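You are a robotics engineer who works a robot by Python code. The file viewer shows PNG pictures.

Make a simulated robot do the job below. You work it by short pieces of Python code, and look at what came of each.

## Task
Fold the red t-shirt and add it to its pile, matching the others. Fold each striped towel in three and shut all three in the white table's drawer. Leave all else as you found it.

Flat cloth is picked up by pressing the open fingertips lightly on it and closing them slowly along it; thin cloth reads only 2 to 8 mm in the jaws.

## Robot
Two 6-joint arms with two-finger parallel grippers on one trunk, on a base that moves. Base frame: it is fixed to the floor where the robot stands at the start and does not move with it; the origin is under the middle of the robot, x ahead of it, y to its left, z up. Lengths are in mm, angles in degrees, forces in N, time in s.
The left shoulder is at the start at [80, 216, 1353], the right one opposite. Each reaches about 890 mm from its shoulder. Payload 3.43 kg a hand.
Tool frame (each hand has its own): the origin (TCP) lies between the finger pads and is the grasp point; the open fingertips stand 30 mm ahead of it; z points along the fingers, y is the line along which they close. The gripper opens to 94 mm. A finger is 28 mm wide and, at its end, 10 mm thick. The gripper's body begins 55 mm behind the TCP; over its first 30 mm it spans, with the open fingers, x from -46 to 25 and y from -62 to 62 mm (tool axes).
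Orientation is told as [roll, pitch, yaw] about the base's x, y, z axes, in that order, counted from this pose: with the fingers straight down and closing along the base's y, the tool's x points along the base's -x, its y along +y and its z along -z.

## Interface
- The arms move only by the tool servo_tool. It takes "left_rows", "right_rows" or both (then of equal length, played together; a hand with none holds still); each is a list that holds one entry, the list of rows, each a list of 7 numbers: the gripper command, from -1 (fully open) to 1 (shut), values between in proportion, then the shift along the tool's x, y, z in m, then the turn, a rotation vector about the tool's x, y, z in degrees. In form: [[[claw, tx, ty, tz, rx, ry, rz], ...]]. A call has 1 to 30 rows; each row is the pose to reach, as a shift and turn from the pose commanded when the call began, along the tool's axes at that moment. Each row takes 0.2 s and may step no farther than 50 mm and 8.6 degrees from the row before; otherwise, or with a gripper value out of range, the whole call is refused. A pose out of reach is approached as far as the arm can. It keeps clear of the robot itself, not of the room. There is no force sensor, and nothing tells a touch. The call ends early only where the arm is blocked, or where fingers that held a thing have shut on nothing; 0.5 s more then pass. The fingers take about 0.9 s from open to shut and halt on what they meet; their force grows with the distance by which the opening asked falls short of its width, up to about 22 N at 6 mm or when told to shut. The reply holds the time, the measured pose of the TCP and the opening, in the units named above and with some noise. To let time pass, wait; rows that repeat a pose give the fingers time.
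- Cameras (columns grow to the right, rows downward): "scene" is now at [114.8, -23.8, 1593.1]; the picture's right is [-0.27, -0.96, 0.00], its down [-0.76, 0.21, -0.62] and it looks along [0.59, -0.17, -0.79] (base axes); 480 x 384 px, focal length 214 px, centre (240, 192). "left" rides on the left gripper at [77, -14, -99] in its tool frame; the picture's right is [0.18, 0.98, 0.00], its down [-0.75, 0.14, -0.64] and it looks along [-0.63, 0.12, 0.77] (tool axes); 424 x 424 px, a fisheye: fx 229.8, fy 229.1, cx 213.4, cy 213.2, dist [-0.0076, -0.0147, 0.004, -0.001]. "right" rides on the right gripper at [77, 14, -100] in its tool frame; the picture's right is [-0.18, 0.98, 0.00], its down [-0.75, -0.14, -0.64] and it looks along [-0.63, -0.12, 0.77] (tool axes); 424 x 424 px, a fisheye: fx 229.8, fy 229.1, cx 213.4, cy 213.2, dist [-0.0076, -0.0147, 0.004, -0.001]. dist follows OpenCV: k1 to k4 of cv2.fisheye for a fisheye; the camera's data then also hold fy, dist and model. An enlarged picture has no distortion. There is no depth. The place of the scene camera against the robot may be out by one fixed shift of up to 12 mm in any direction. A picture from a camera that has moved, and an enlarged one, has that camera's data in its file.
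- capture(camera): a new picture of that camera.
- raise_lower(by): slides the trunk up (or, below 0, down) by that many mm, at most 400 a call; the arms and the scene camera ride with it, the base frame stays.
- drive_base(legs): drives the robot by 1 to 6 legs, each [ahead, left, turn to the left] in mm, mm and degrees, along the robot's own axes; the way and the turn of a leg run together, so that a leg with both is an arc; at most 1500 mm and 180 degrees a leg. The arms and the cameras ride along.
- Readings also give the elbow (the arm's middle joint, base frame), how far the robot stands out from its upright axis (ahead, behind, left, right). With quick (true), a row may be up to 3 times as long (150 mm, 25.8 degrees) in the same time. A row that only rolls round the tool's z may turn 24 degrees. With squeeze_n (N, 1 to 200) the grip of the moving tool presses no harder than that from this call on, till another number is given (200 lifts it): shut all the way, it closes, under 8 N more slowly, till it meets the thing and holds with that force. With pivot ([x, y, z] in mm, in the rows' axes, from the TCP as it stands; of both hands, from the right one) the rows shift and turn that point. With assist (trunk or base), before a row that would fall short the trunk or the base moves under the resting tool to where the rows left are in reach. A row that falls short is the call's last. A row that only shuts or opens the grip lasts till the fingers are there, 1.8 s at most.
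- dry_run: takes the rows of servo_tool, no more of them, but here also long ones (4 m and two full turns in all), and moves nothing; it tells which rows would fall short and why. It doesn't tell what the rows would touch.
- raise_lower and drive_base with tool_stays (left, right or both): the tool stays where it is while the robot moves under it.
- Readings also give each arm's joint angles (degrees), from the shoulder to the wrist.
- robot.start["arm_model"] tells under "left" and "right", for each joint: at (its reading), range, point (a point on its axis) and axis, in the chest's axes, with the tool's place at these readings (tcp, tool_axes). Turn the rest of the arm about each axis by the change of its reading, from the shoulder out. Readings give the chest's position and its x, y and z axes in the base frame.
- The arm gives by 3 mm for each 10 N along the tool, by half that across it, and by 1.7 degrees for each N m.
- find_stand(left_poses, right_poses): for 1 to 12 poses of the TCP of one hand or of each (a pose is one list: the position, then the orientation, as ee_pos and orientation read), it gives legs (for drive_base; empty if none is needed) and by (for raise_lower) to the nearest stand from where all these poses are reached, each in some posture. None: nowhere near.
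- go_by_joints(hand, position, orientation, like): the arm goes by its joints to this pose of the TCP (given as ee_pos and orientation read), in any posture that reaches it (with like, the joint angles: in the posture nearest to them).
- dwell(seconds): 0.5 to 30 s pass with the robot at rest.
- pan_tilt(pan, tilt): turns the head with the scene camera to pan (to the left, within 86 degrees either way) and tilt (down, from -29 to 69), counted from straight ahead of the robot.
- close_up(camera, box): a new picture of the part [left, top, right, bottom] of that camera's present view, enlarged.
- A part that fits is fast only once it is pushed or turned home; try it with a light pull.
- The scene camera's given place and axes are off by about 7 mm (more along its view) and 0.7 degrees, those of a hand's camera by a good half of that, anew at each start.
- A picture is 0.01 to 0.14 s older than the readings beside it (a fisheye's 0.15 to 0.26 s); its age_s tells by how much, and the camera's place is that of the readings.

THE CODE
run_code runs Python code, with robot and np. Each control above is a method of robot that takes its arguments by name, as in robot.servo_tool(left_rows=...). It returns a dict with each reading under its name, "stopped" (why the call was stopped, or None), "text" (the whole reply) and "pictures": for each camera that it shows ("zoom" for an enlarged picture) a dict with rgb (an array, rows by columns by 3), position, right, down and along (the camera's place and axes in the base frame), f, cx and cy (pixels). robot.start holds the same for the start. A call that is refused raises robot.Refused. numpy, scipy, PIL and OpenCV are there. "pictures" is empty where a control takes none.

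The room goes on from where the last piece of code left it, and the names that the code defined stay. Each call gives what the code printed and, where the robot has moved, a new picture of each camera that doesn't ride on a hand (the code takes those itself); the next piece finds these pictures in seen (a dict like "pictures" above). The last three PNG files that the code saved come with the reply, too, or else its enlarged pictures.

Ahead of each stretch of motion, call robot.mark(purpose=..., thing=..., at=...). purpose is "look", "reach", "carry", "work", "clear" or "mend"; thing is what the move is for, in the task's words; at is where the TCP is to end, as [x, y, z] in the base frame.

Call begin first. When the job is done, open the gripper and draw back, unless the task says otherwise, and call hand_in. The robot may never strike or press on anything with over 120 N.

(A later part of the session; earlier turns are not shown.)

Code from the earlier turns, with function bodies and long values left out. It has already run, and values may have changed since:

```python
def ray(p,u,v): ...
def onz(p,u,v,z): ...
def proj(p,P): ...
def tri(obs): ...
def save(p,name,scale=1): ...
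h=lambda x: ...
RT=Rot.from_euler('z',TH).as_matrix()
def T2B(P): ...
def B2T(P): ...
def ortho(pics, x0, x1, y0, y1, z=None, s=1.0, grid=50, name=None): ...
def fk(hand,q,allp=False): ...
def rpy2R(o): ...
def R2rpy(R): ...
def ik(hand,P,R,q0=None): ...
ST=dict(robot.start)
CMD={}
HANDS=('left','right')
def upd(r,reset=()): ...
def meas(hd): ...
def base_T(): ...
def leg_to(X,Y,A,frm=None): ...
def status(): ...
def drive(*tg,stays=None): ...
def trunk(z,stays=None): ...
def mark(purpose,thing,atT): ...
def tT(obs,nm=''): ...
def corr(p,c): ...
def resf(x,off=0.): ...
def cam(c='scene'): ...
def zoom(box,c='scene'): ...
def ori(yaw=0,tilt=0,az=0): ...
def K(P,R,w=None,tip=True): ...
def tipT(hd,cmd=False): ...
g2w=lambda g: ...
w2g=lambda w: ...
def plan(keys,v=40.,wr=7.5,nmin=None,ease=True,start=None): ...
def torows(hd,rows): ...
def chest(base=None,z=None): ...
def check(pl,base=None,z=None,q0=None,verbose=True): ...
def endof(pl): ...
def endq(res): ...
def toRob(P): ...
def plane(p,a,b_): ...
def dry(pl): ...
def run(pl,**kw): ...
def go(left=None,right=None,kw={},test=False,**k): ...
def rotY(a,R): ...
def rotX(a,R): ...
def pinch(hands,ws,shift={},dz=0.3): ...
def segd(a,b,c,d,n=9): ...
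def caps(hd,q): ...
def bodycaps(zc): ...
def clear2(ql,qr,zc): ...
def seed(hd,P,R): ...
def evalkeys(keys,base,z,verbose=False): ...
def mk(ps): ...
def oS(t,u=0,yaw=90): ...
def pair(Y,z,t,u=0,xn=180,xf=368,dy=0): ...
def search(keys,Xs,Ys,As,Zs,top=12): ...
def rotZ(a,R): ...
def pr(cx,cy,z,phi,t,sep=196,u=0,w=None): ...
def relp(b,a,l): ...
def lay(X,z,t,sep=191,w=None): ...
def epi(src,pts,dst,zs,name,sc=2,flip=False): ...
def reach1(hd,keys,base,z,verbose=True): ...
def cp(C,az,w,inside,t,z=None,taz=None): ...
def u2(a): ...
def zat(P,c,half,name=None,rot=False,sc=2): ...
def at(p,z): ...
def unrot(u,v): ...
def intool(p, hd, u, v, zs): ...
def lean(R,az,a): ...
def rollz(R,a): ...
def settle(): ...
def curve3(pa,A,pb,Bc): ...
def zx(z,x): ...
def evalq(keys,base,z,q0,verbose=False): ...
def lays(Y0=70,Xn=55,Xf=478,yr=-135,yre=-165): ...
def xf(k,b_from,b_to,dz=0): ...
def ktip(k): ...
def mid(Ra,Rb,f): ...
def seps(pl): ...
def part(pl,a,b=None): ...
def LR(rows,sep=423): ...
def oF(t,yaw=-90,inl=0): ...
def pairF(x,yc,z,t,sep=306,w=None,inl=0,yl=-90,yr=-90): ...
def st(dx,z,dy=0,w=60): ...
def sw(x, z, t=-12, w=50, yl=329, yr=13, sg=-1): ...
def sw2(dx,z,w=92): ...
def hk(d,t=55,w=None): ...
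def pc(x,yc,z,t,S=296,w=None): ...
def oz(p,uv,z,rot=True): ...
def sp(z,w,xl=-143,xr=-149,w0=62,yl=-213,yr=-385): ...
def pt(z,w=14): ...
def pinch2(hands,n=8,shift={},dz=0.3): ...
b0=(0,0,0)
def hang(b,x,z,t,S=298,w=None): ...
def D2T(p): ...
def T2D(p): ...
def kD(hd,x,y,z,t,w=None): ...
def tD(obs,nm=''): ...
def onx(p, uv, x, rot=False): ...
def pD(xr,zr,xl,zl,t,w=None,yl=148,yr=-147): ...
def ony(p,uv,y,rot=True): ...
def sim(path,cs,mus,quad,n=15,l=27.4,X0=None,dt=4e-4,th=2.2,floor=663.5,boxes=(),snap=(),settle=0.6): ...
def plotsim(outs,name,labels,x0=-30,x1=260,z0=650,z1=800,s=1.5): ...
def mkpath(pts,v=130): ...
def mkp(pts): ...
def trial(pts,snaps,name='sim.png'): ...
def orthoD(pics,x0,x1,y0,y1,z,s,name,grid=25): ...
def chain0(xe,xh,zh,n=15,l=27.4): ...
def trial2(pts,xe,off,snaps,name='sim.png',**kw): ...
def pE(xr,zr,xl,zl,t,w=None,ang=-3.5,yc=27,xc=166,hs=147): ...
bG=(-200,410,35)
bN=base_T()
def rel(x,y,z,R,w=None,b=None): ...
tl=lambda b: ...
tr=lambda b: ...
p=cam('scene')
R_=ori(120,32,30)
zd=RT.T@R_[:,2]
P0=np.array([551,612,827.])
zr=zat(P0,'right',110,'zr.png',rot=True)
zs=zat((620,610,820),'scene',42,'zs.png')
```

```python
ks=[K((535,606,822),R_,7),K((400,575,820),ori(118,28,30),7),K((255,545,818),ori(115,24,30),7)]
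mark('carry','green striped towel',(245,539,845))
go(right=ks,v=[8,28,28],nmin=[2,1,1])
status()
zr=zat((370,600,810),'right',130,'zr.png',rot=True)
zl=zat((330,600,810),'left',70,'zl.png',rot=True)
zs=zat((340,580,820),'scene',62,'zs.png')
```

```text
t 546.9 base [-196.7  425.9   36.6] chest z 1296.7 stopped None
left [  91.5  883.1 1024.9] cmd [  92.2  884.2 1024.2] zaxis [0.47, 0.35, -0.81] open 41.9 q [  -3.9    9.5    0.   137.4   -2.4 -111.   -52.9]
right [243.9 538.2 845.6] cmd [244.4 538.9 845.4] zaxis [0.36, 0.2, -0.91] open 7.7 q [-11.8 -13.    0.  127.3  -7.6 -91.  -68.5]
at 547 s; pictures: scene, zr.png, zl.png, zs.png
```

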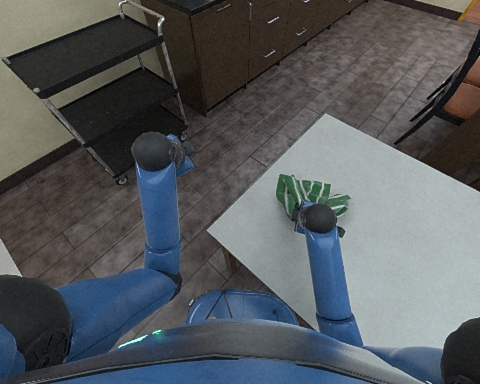

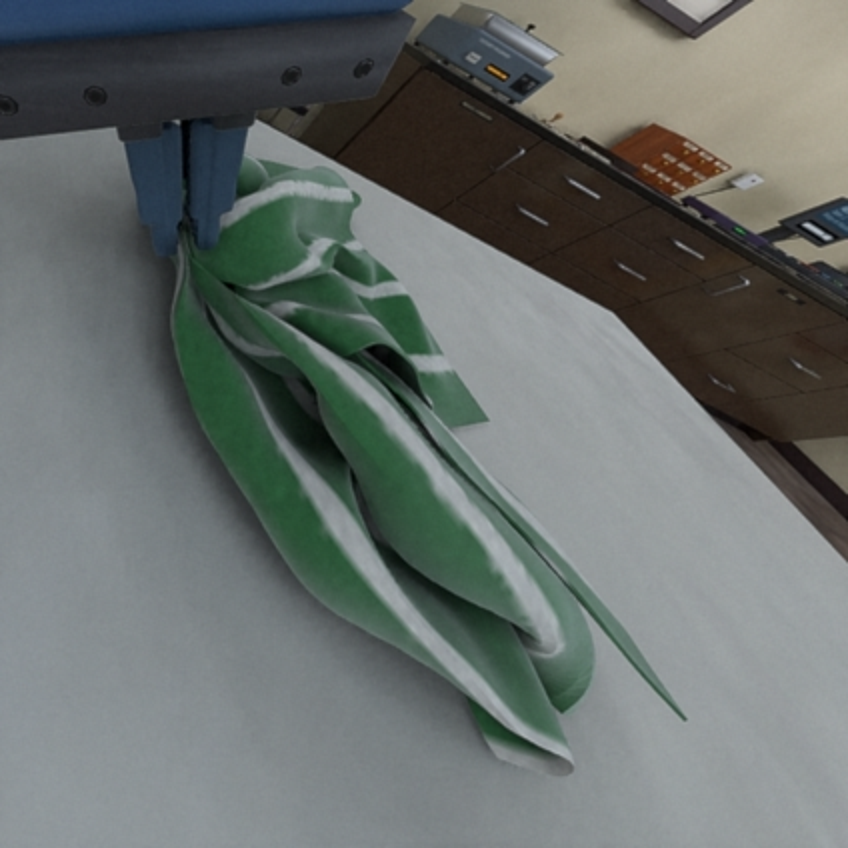

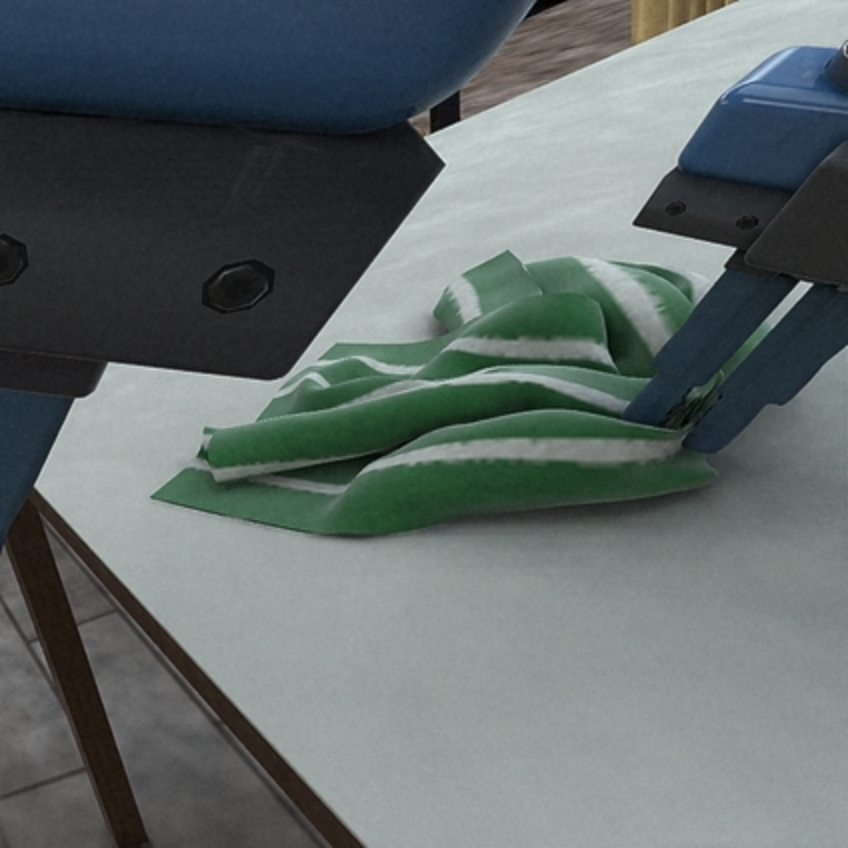

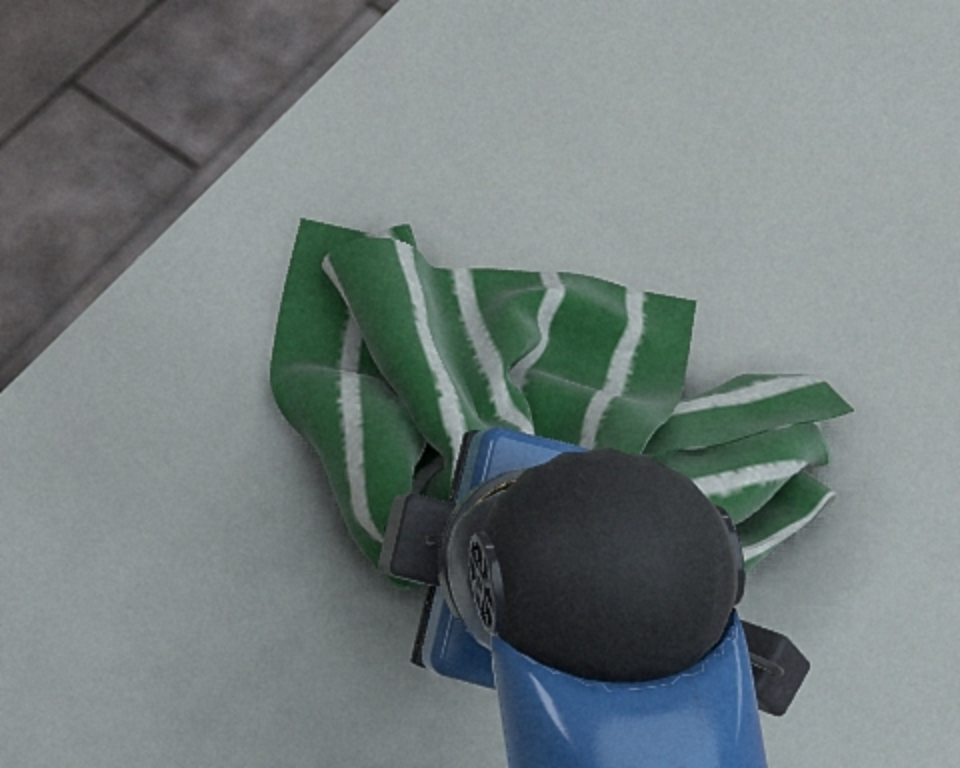

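```python
ortho([zs],200,560,400,780,z=802,s=2.3,name='o.png')
print('G1',oz(zs,(301,218),802,False),oz(zl,(150,497),802),'G2',oz(zs,(696,301),802,False),oz(zr,(488,420),802))
tT([(zs,323,262),(zl,*unrot(217,480))],'pleat tip')
tT([(zs,270,378),(zl,*unrot(330,533))],'G1 long edge')
```

```text
G1 [369.9 713.5 802. ] [375.  710.3 802. ] G2 [457.9 533.5 802. ] [458.9 530.6 802. ]
pleat tip [345.2 685.1 816.5] [0.2 0.2]
G1 long edge [281.6 669.4 806.5] [2.1 2.1]
at 547 s; pictures: o.png
```

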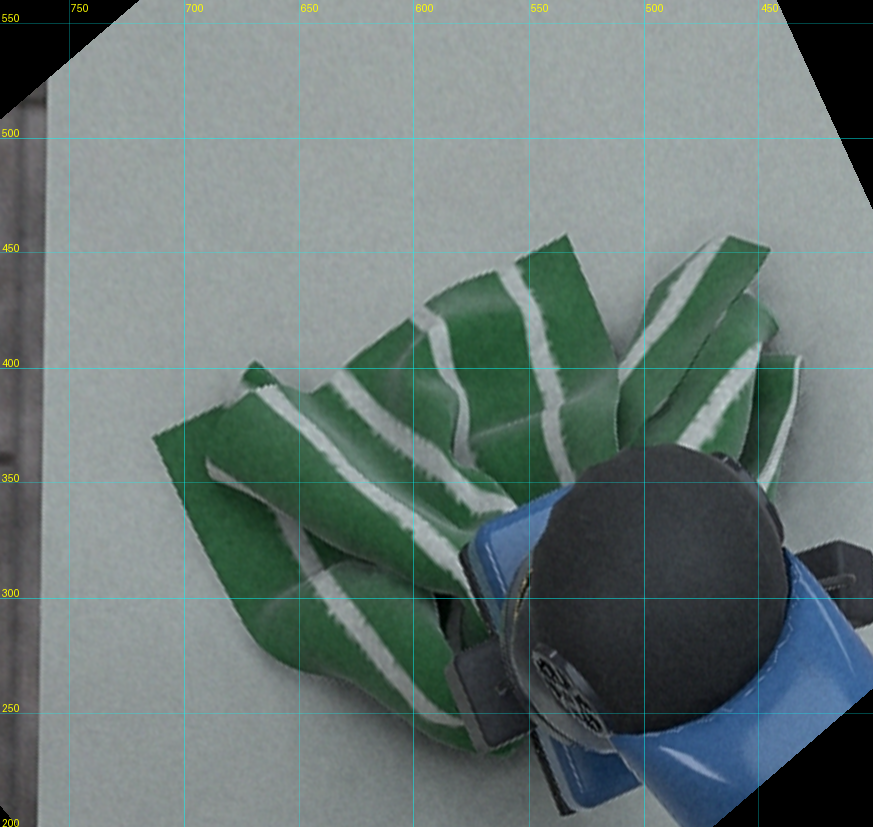

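```python
q0={hd:ST[hd+'_joint angles'] for hd in HANDS}
bG=base_T()
for P,t in [((178,560,818),15),((178,560,818),20),((195,556,818),18)]:
    evalq({'left':[CMD['left']+(None,)],'right':[K(P,ori(115,t,35))]},bG,1297,q0,True)
for d in (60,77):
    ks={'left':[K((346.7-d,680.7+12,800),ori(-64))],'right':[K((418-d,546,800),ori(112))]}
    for z in (1370,1400): print(d,z,end=' ');evalq(ks,bG,z,q0,True)
ks={'left':[K((346.7-77,680.7+12,800),ori(-64))],'right':[K((385,425,850),ori(112))]}
evalq(ks,bG,1390,q0,True)
```

```text
0 err 0.0 arms 220 body 27 margin 4 [  -3.7   10.   136.4   -2.2 -110.5  -53. ] [ -22.9  -12.   128.8   -6.3 -103.   -57.7]
0 err 0.0 arms 220 body 24 margin 4 [  -3.7   10.   136.4   -2.2 -110.5  -53. ] [-24.8 -15.3 130.4  -8.8 -96.9 -56. ]
0 err 0.0 arms 233 body 23 margin 4 [  -3.7   10.   136.4   -2.2 -110.5  -53. ] [-20.3 -13.1 129.   -6.7 -99.1 -60.2]
60 1370 0 err 0.0 arms 57 body 134 margin 17 [-31.8  34.4  52.    0.  -86.3 -68.8] [  2.4  13.1  85.2   0.  -98.3 -77.9]
60 1400 0 err 0.0 arms 57 body 146 margin 14 [-31.8  36.3  42.9   0.  -79.3 -68.8] [  2.4  13.2  79.7   0.  -92.9 -77.9]
77 1370 0 err 0.0 arms 57 body 121 margin 16 [-31.6  30.5  58.6   0.  -89.1 -69. ] [  1.1  10.8  88.3   0.  -99.1 -76.6]
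77 1400 0 err 0.0 arms 57 body 131 margin 18 [-31.6  31.8  50.9   0.  -82.7 -69. ] [  1.1  10.8  82.9   0.  -93.7 -76.6]
0 err 0.0 arms 190 body 127 margin 10 [-31.6  31.3  53.7   0.  -85.  -69. ] [  18.8    8.9   96.2    0.  -105.1  -94.2]
at 547 s; pictures: none, as the robot has not moved
```

```python
R1=ori(115,18,35);z1_=RT.T@R1[:,2]
mark('carry','green striped towel',(187,548,847))
go(right=[K((194,553,818),R1,7),K((196,554,822),R1,36)],v=[20,10],nmin=[1,3])
mark('clear','green striped towel',(189,549,944))
trunk(1390)
zs=zat((300,590,820),'scene',62,'zs.png')
zr=zat((330,580,810),'right',110,'zr.png',rot=True)
ortho([zs],140,500,400,780,z=802,s=2.3,name='o.png')
status()
```

```text
t 550.6 base [-196.7  425.9   36.6] chest z 1390.1 stopped None
left [  91.1  882.8 1117.9] cmd [  91.1  882.8 1117.9] zaxis [0.47, 0.35, -0.81] open 41.9 q [  -3.9    9.4    0.   137.4   -2.4 -111.   -52.9]
right [187.7 547.4 943.9] cmd [187.7 547.4 943.9] zaxis [0.26, 0.18, -0.95] open 36.2 q [-20.1 -13.8   0.  130.5  -6.7 -99.7 -60.7]
at 551 s; pictures: scene, zs.png, zr.png, o.png
```

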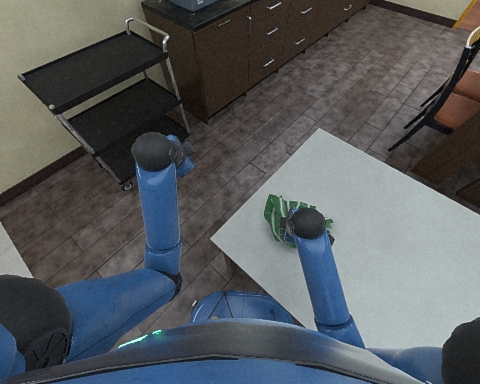

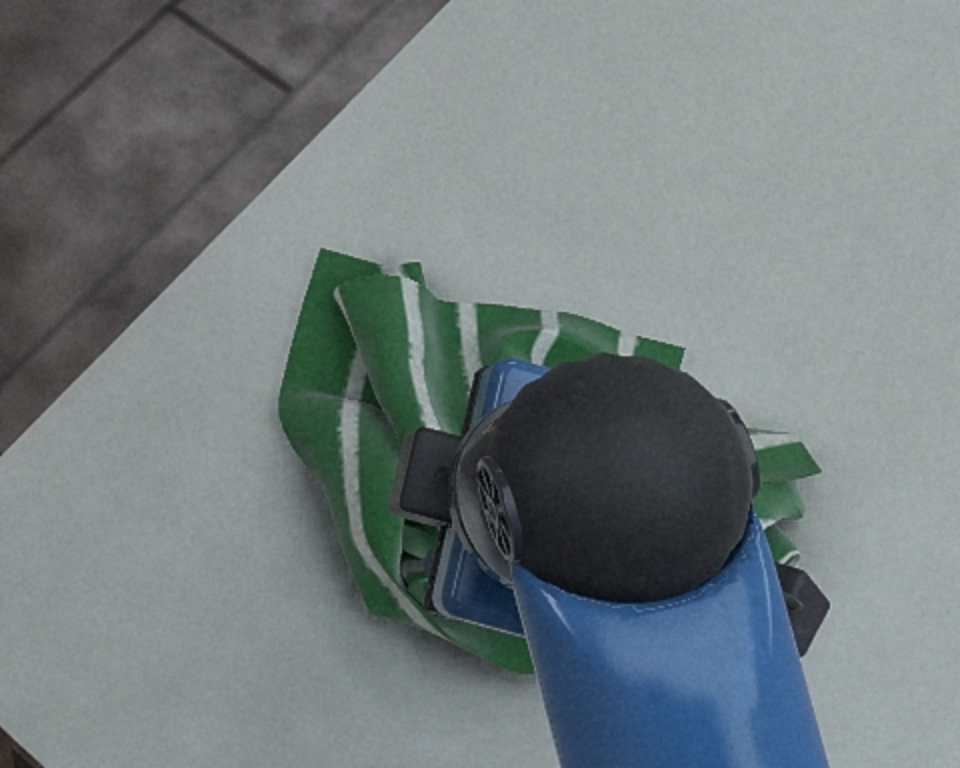

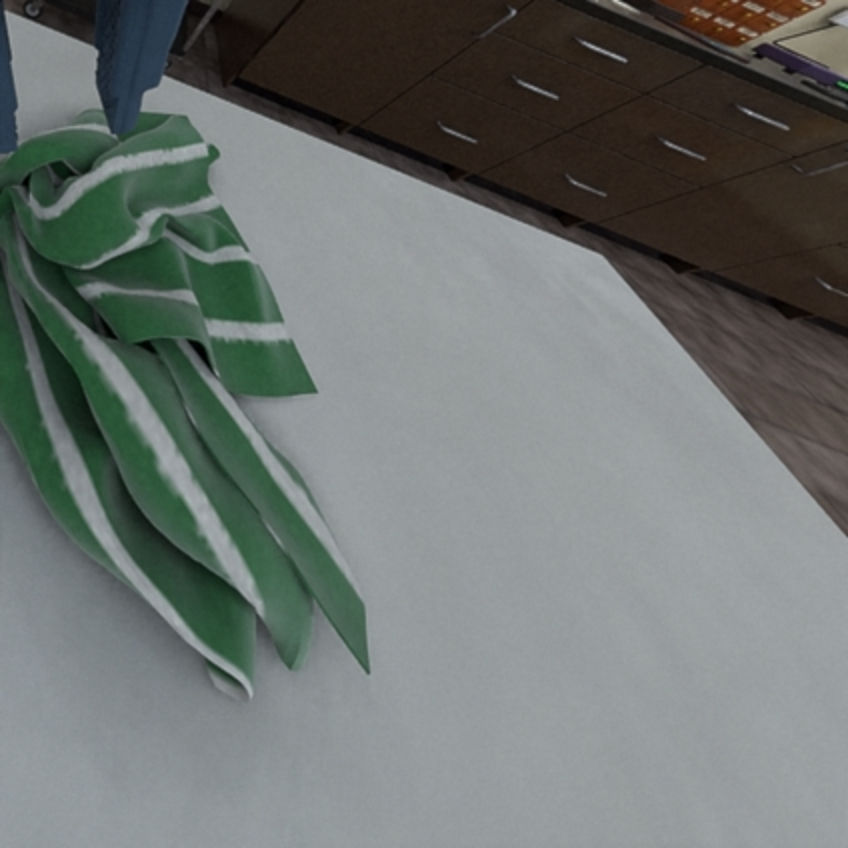

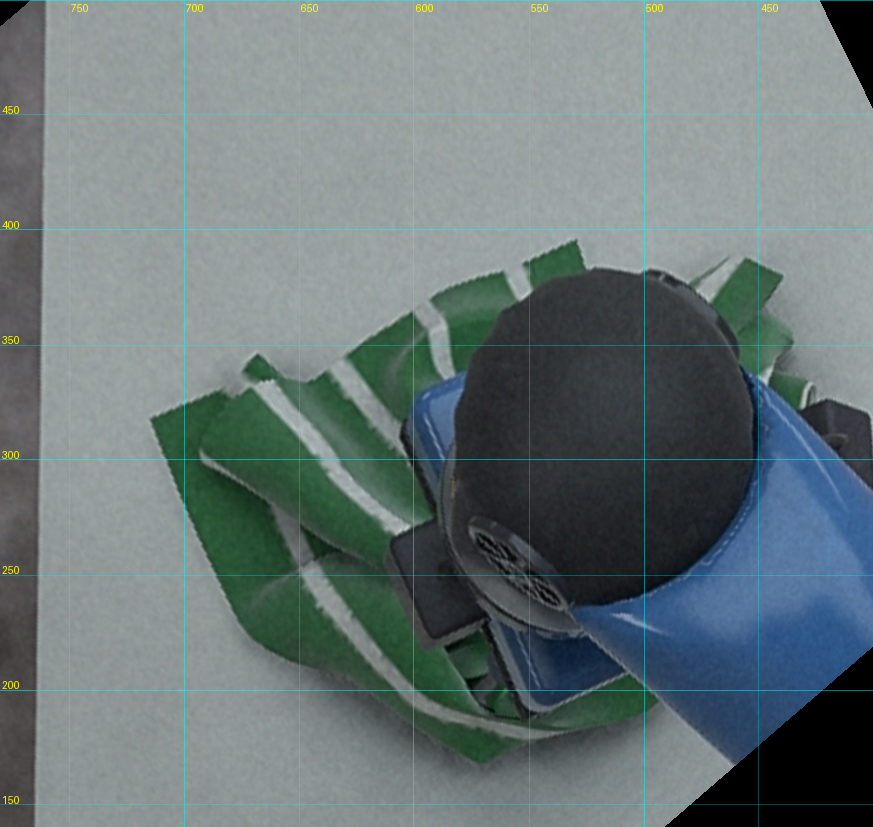

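```python
G2=oz(zr,(317,393),802);print(G2,oz(zr,(222,393),802),oz(zr,(288,330),802))
cR=G2[:2]+34*u2(198)[:2]+17*u2(108)[:2];cL=np.array([318,714])+36.5*u2(203)[:2]+17*u2(-67)[:2]
mark('reach','green striped towel',(*cR,829))
go(left=[K((240,760,960),ori(-50,12,25),41),K((*(cL+[0,6]),872),ori(-67),41)],right=[K((300,545,890),ori(111,6,35),41),K((*cR,842),ori(108),41)],v=40)
zr=zat((*cR,803),'right',70,'zr.png',rot=True)
zl=zat((*cL,803),'left',70,'zl.png',rot=True)
status()
```

```text
[400.  526.8 802. ] [337.3 510.1 802. ] [388.6 555.1 802. ]
t 553.1 base [-196.7  425.9   36.6] chest z 1390.1 stopped None
left [291.4 690.2 902.3] cmd [291.  690.1 902. ] zaxis [-0.01, 0.0, -1.0] open 41.9 q [-32.3  33.8   0.   62.4  -0.2 -96.5 -71.4]
right [363.1 532.6 871.9] cmd [362.4 532.4 872. ] zaxis [-0.0, -0.0, -1.0] open 41.3 q [   4.3   12.4    0.    90.1    0.  -102.7  -75.9]
at 553 s; pictures: scene, zr.png, zl.png
```

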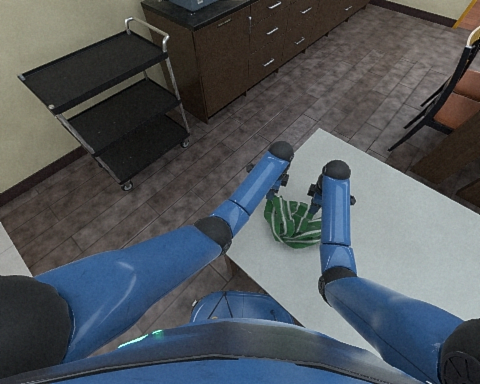

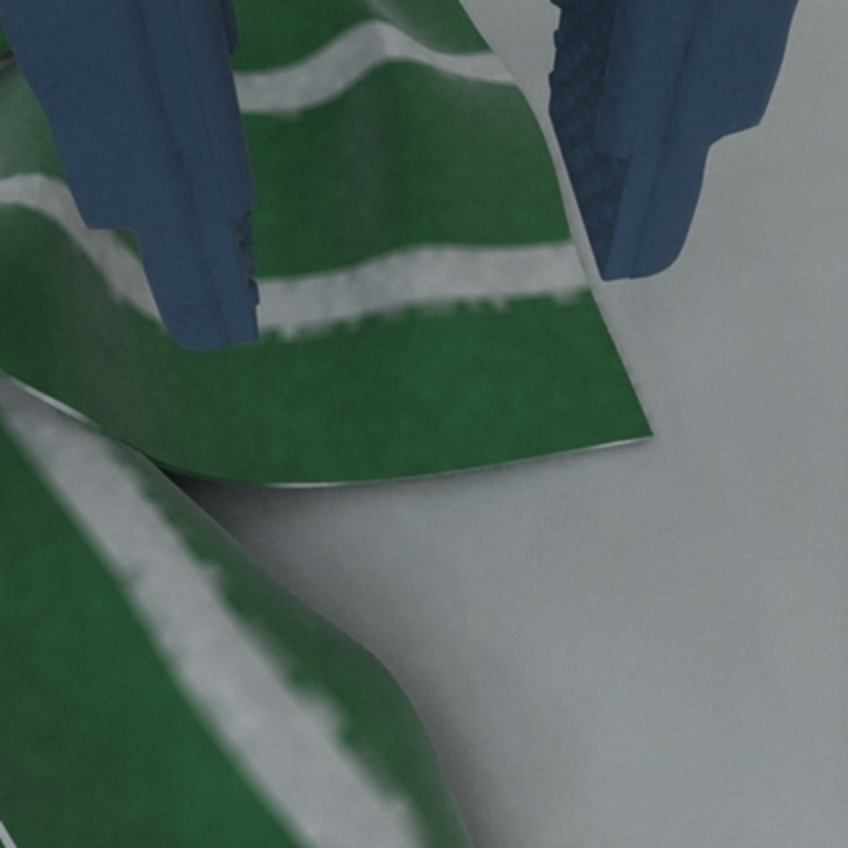

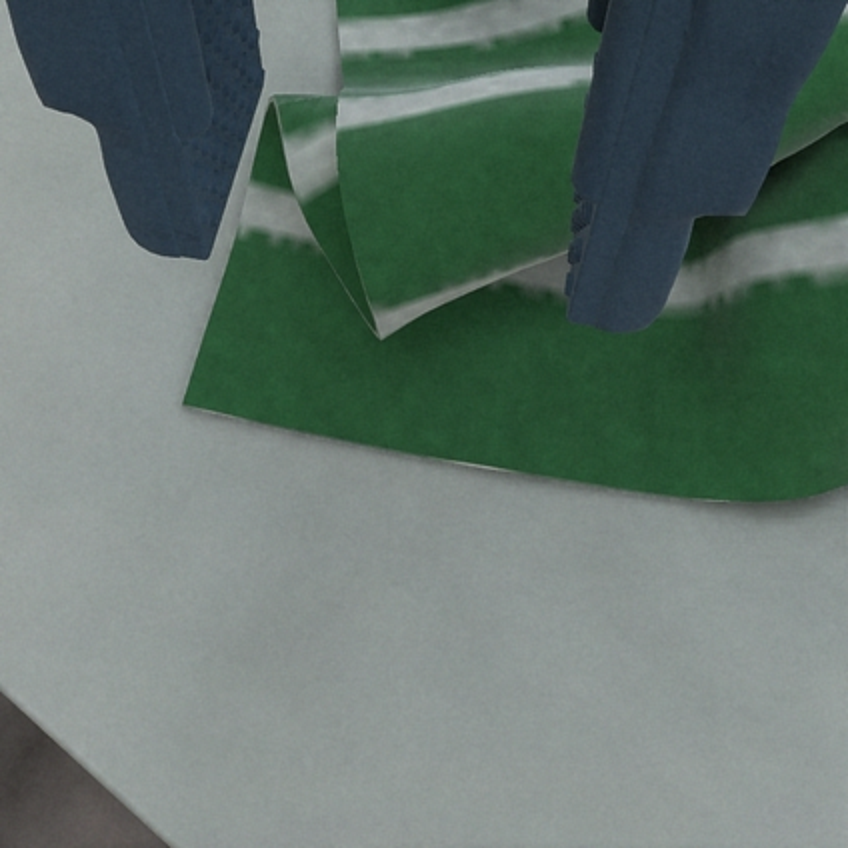

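```python
print('G2',[oz(zr,uv,802).round(1) for uv in [(653,435),(590,287),(450,473),(300,486),(180,475)]])
print('G1',[oz(zl,uv,802).round(1) for uv in [(183,404),(250,180),(500,468),(740,502)]])
tT([(zl,*unrot(380,338)),(zs,335,291)],'pleat tip');tT([(zl,*unrot(274,97)),(zs,420,263)],'pleat fold')
ortho([zr],300,430,480,600,z=802,s=6,grid=10,name='o.png');ortho([zl],220,350,630,750,z=802,s=6,grid=10,name='o2.png');
```

```text
G2 [array([399.1, 527. , 802. ]), array([388.6, 550.7, 802. ]), array([369.7, 517.3, 802. ]), array([348.3, 512.5, 802. ]), array([330.5, 511.8, 802. ])]
G1 [array([322.1, 711.4, 802. ]), array([340.3, 669. , 802. ]), array([270.4, 690.5, 802. ]), array([234.3, 673.4, 802. ])]
pleat tip [295.2 688.4 816.4] [1.4 1.4]
pleat fold [335.3 662.6 824.4] [1.9 1.9]
at 553 s; pictures: o.png, o2.png
```

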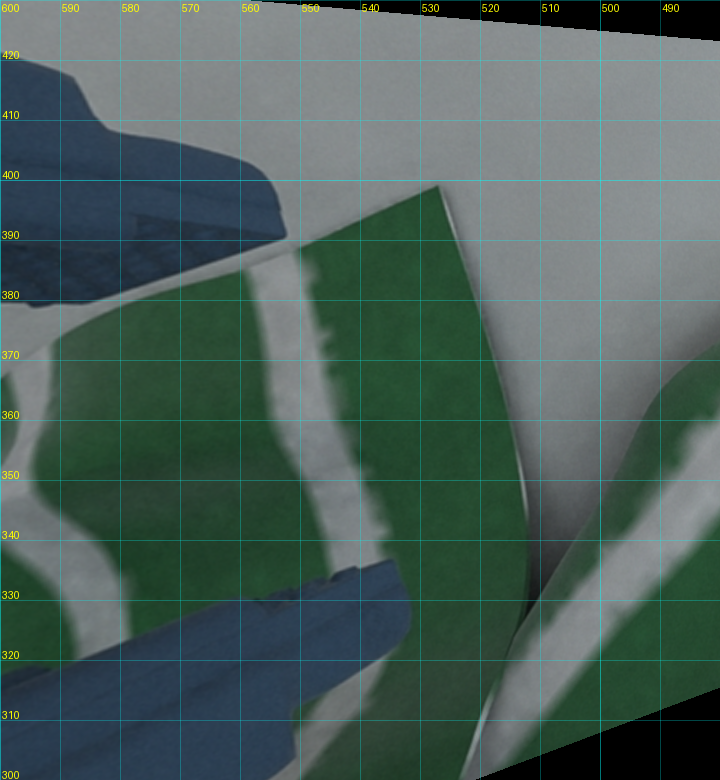

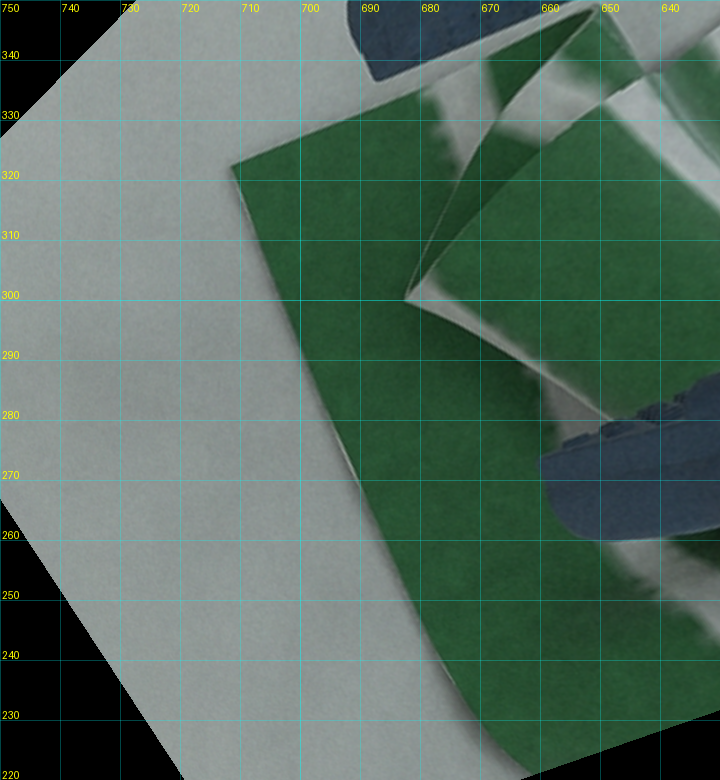

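```python
cR=np.array([360.5,530.4])
mark('reach','green striped towel',(*cR,829.3))
go(right=[K((*cR,818),ori(111),41),K((*cR,799.3),ori(111),41)],v=[16,12])
mark('work','green striped towel',(*cR,829.3))
pinch2(['right'],8,{'right':list(-2*u2(201)[:2])+[0]})
status()
zr=zat((*cR,803),'right',62,'zr.png',rot=True)
```

```text
t 557.4 base [-196.7  425.9   36.6] chest z 1390.1 stopped None
left [290.7 690.6 902.7] cmd [291.  690.1 902. ] zaxis [-0.0, 0.0, -1.0] open 41.9 q [-32.2  33.7   0.   62.7  -0.2 -96.5 -71.4]
right [362.7 531.7 831.5] cmd [362.4 531.1 829.6] zaxis [0.0, 0.0, -1.0] open 2.6 q [  4.4  12.    0.   83.4   0.  -95.4 -78.8]
at 557 s; pictures: scene, zr.png
```

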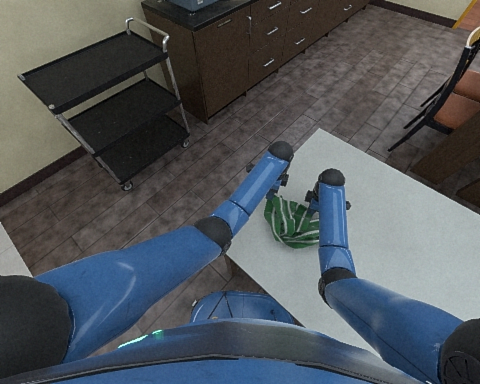

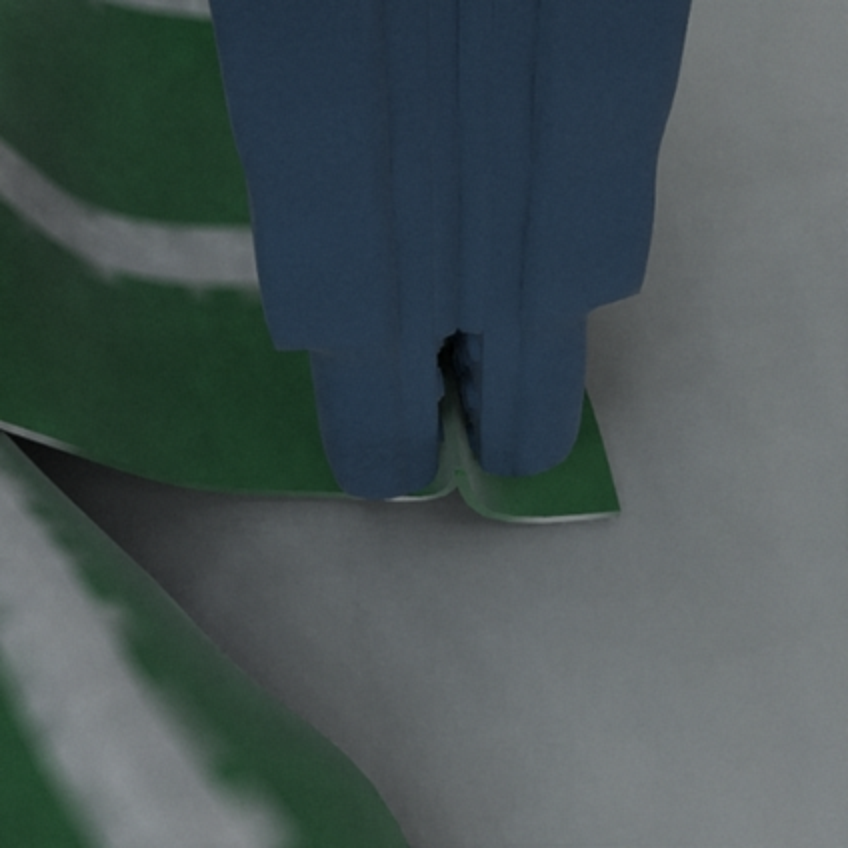

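```python
mark('carry','green striped towel',(398,428,888))
go(right=[K((372,505,845),ori(111,2,35)),K((398,428,858),ori(112,4,35))],v=[20,22])
zl=zat((295,683,803),'left',70,'zl.png',rot=True)
zs=zat((300,590,820),'scene',62,'zs.png')
ortho([zl],220,370,600,750,z=802,s=5,grid=10,name='o2.png');
print(ST['right_opening'])
```

```text
2.6
at 560 s; pictures: scene, zl.png, zs.png, o2.png
```

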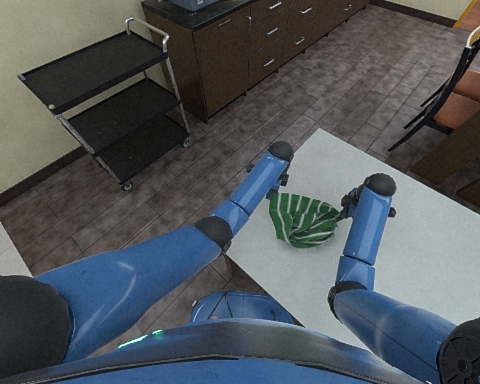

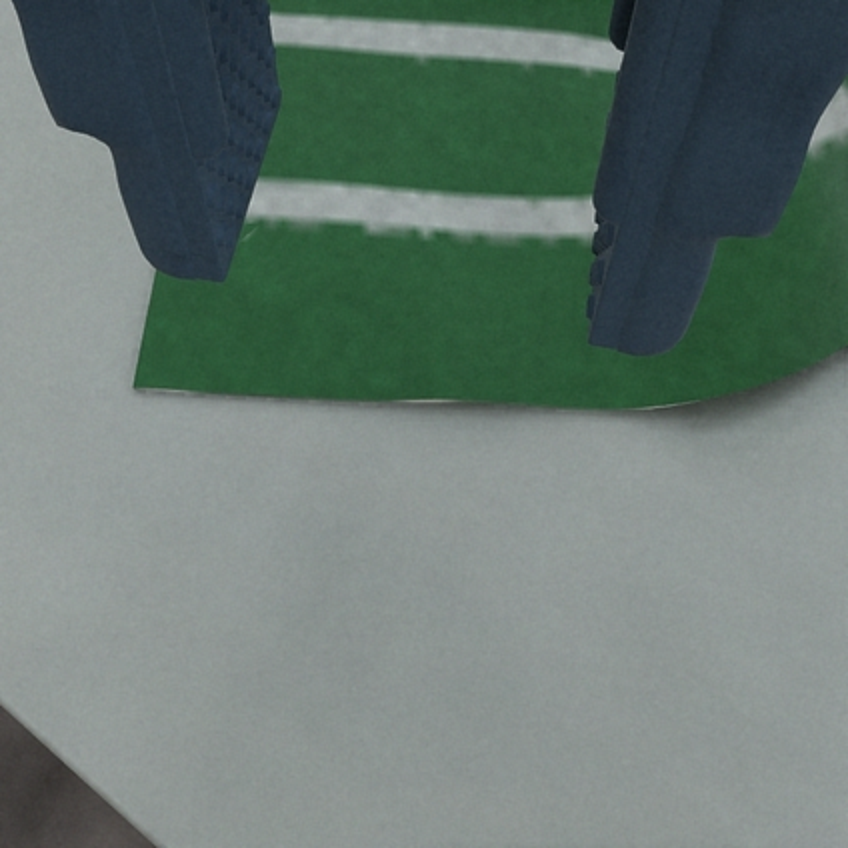

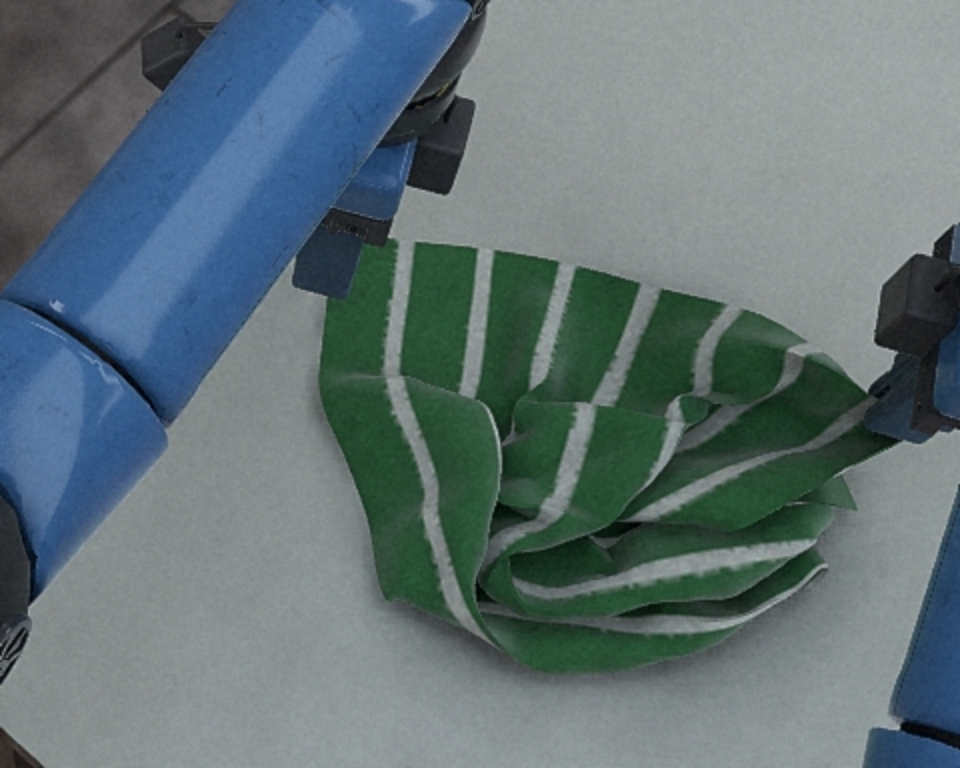

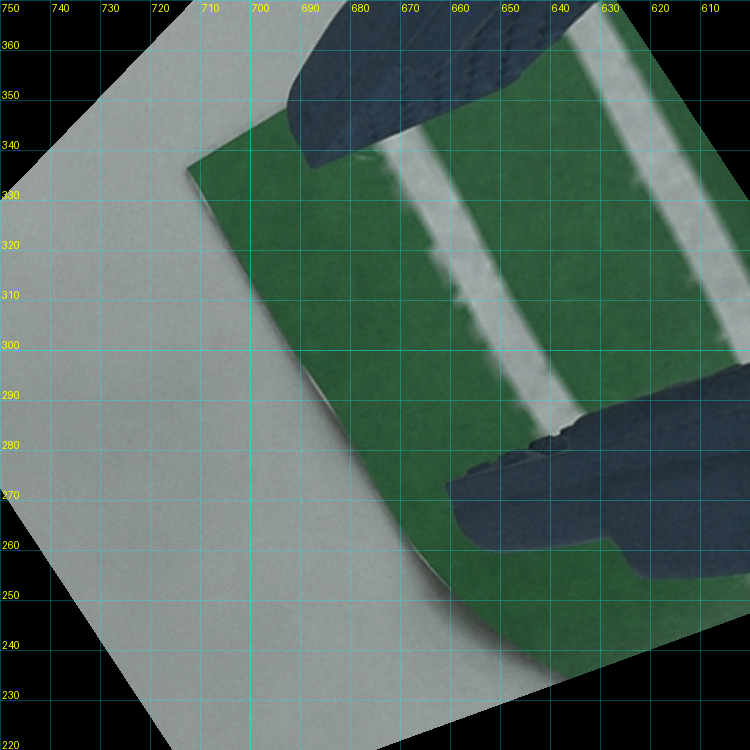

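```python
cL=np.array([315.6,680.4])
evalq({'left':[K((*cL,799.3),ori(-59.5),41)],'right':[CMD['right']+(None,)]},base_T(),1390,{hd:ST[hd+'_joint angles'] for hd in HANDS},True)
mark('reach','green striped towel',(*cL,829.3))
go(left=[K((*cL,824),ori(-59.5),41),K((*cL,799.3),ori(-59.5),41)],v=[22,12])
zl=zat((*cL,803),'left',62,'zl0.png',rot=True)
print(tipT('left'))
```

```text
0 err 0.0 arms 164 body 159 margin 6 [-33.2  45.8  26.9   0.  -72.7 -62.8] [  19.7    8.7   97.8    1.3 -102.7  -94.8]
[316.6 681.  801.9]
at 562 s; pictures: scene, zl0.png
```

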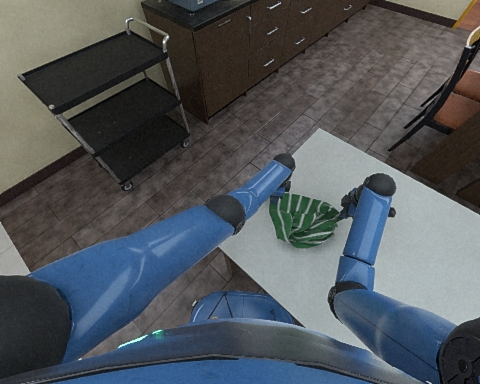

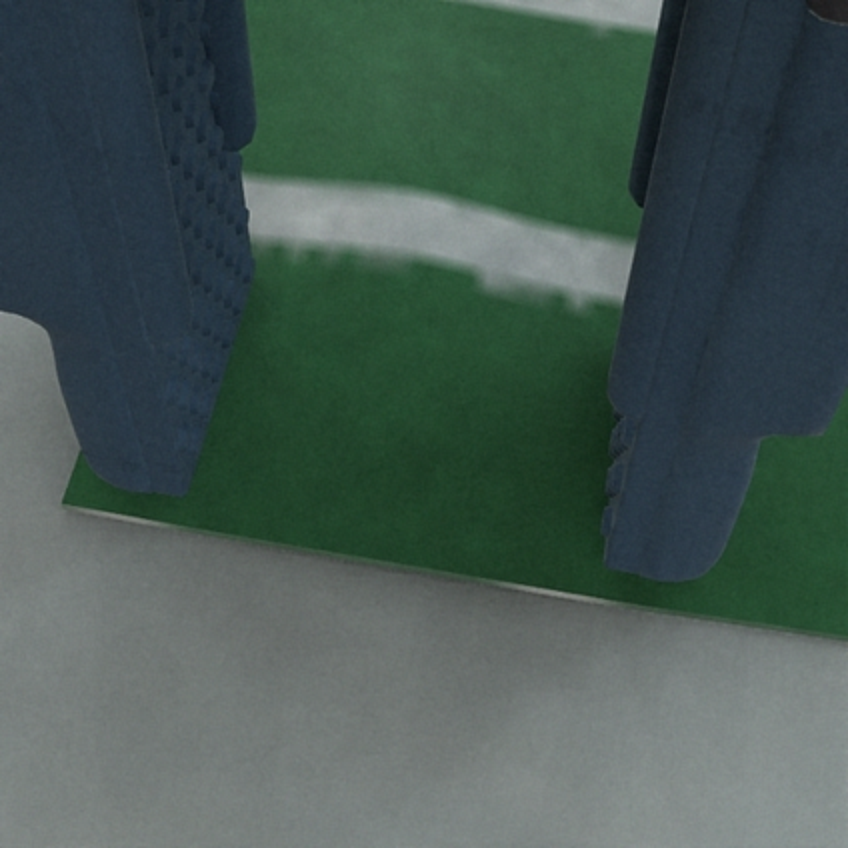

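```python
mark('work','green striped towel',(*cL,829.3))
pinch2(['left'],8,{'left':list(2*u2(210.5)[:2])+[0]})
print(ST['left_opening'],ST['right_opening'])
bN=base_T()
def hang2(x,y,z,t,S=290): 
    l,r=pc(x,y,z,t,S); return xf(l,b0,bN),xf(r,b0,bN)
k1=(K((310,678,880),ori(-60,5,36)),K((400,425,915),ori(114,8,36)))
ks=mk([k1,hang2(550,-60,1040,26,286),hang2(575,0,1205,52,290)])
evalq(ks,bN,1390,{hd:ST[hd+'_joint angles'] for hd in HANDS},True);print(seps(plan(ks,v=[22,34,36])))
if ST['left_opening']>1.5:
    mark('carry','green striped towel',B2T(ks['right'][-1][0]))
    go(**ks,v=[22,34,36])
    status()
    zs=zat((260,760,1020),'scene',75,'zs.png')
    zl=zat(tipT('left')+[0,0,-15],'left',70,'zl.png',rot=True)
    zr=zat(tipT('right')+[0,0,-15],'right',70,'zr.png',rot=True)
```

```text
2.6 2.6
0 err 0.0 arms 164 body 128 margin 6 [-34.6  34.4  62.6  -2.8 -92.8 -62.2] [  21.     8.8  108.     2.9 -109.2  -97.3]
1 err 0.0 arms 182 body 92 margin 5 [ -19.9   16.6  118.2   -9.1 -110.   -75.1] [  -2.    13.7  122.7   -0.9 -110.4  -88.6]
2 err 0.0 arms 186 body 128 margin 8 [ -12.9   21.7  137.   -10.6 -107.2  -85.2] [ -12.8   21.7  137.   -10.5 -107.2  -85.2]
[272. 271. 271. 271. 271. 271. 273. 275. 278. 282. 285. 286. 287. 288.
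 289. 290. 290.]
t 570.2 base [-196.7  425.9   36.6] chest z 1390.1 stopped None
left [ 159.9  871.5 1224.4] cmd [ 159.7  870.9 1223.5] zaxis [0.63, 0.47, -0.62] open 2.6 q [ -13.1   21.6    0.   137.7  -11.1 -107.7  -85. ]
right [ 332.7  638.4 1223.4] cmd [ 332.5  638.  1223.5] zaxis [0.63, 0.46, -0.62] open 2.6 q [ -13.1   21.6    0.   137.5  -10.9 -107.7  -85.1]
at 572 s; pictures: scene, zs.png, zl.png, zr.png
```

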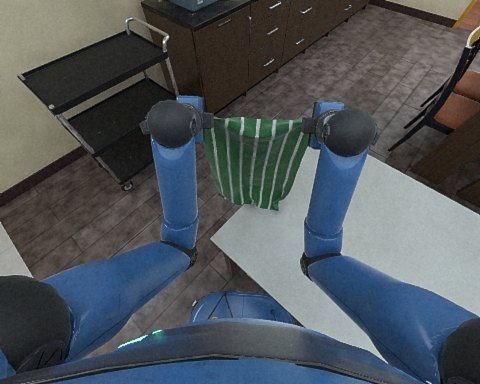

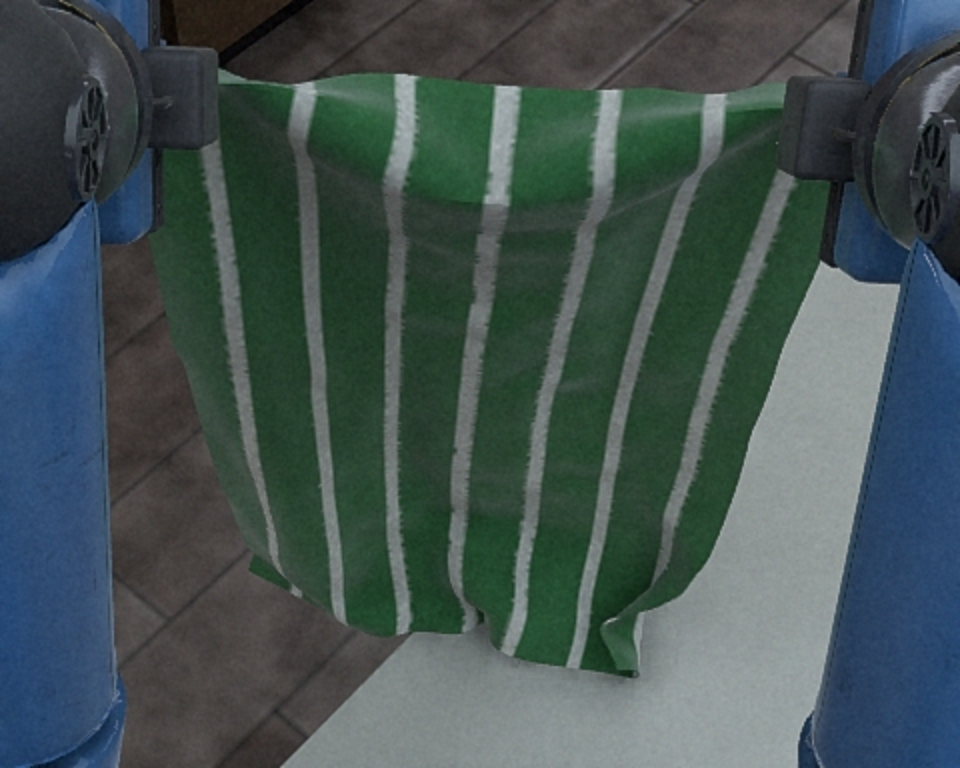

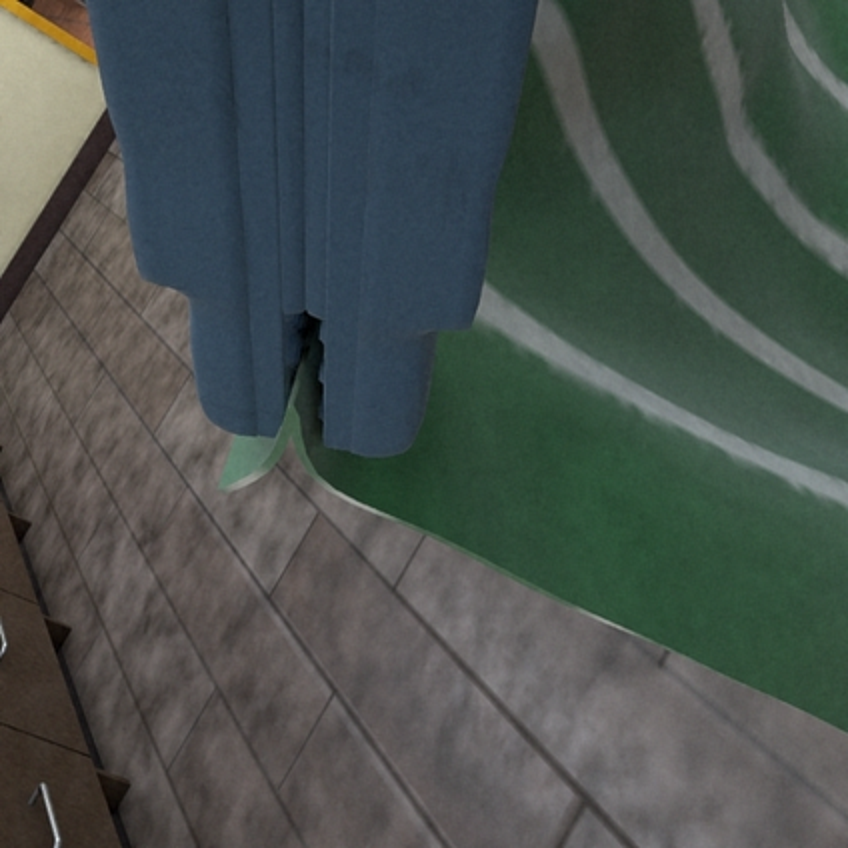

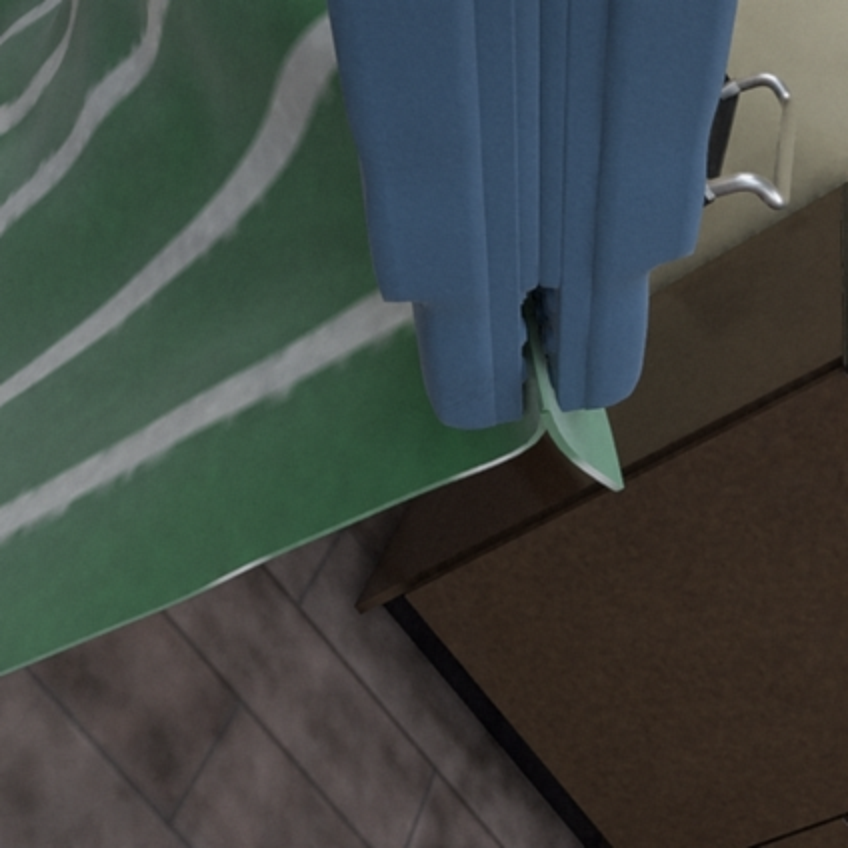

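```python
bL=D2T((-505,33,0));print(bL)
mark('carry','green striped towel',D2T((46,-112,1223)))
r=drive((-700,110,8),(bL[0],bL[1],-1.0))
status();print(T2D(base_T()),T2D(tipT('left')),T2D(tipT('right')))
zs=zat(D2T((60,30,900)),'scene',85,'zs.png')
zl=zat(D2T((60,190,730)),'left',60,'zl.png',rot=True)
zr=zat(D2T((60,-130,730)),'right',60,'zr.png',rot=True)
```

```text
[-858.3 -324.2    0. ]
t 578.4 base [-872.3 -306.1   -2.8] chest z 1390.1 stopped None
left [-317.6 -186.7 1223.2] cmd [-317.6 -186.7 1223.2] zaxis [0.79, -0.04, -0.62] open 2.6 q [ -13.1   21.5    0.   137.6  -11.1 -107.6  -84.9]
right [-330.9 -477.  1223.5] cmd [-330.9 -477.  1223.5] zaxis [0.78, -0.04, -0.62] open 2.6 q [ -12.9   21.7    0.   137.5  -10.8 -107.7  -85.2]
[-519.2   50.9   -2.8] [  56.9  179.3 1204.7] [  48.6 -111.5 1204.9]
at 580 s; pictures: scene, zs.png, zl.png, zr.png
```

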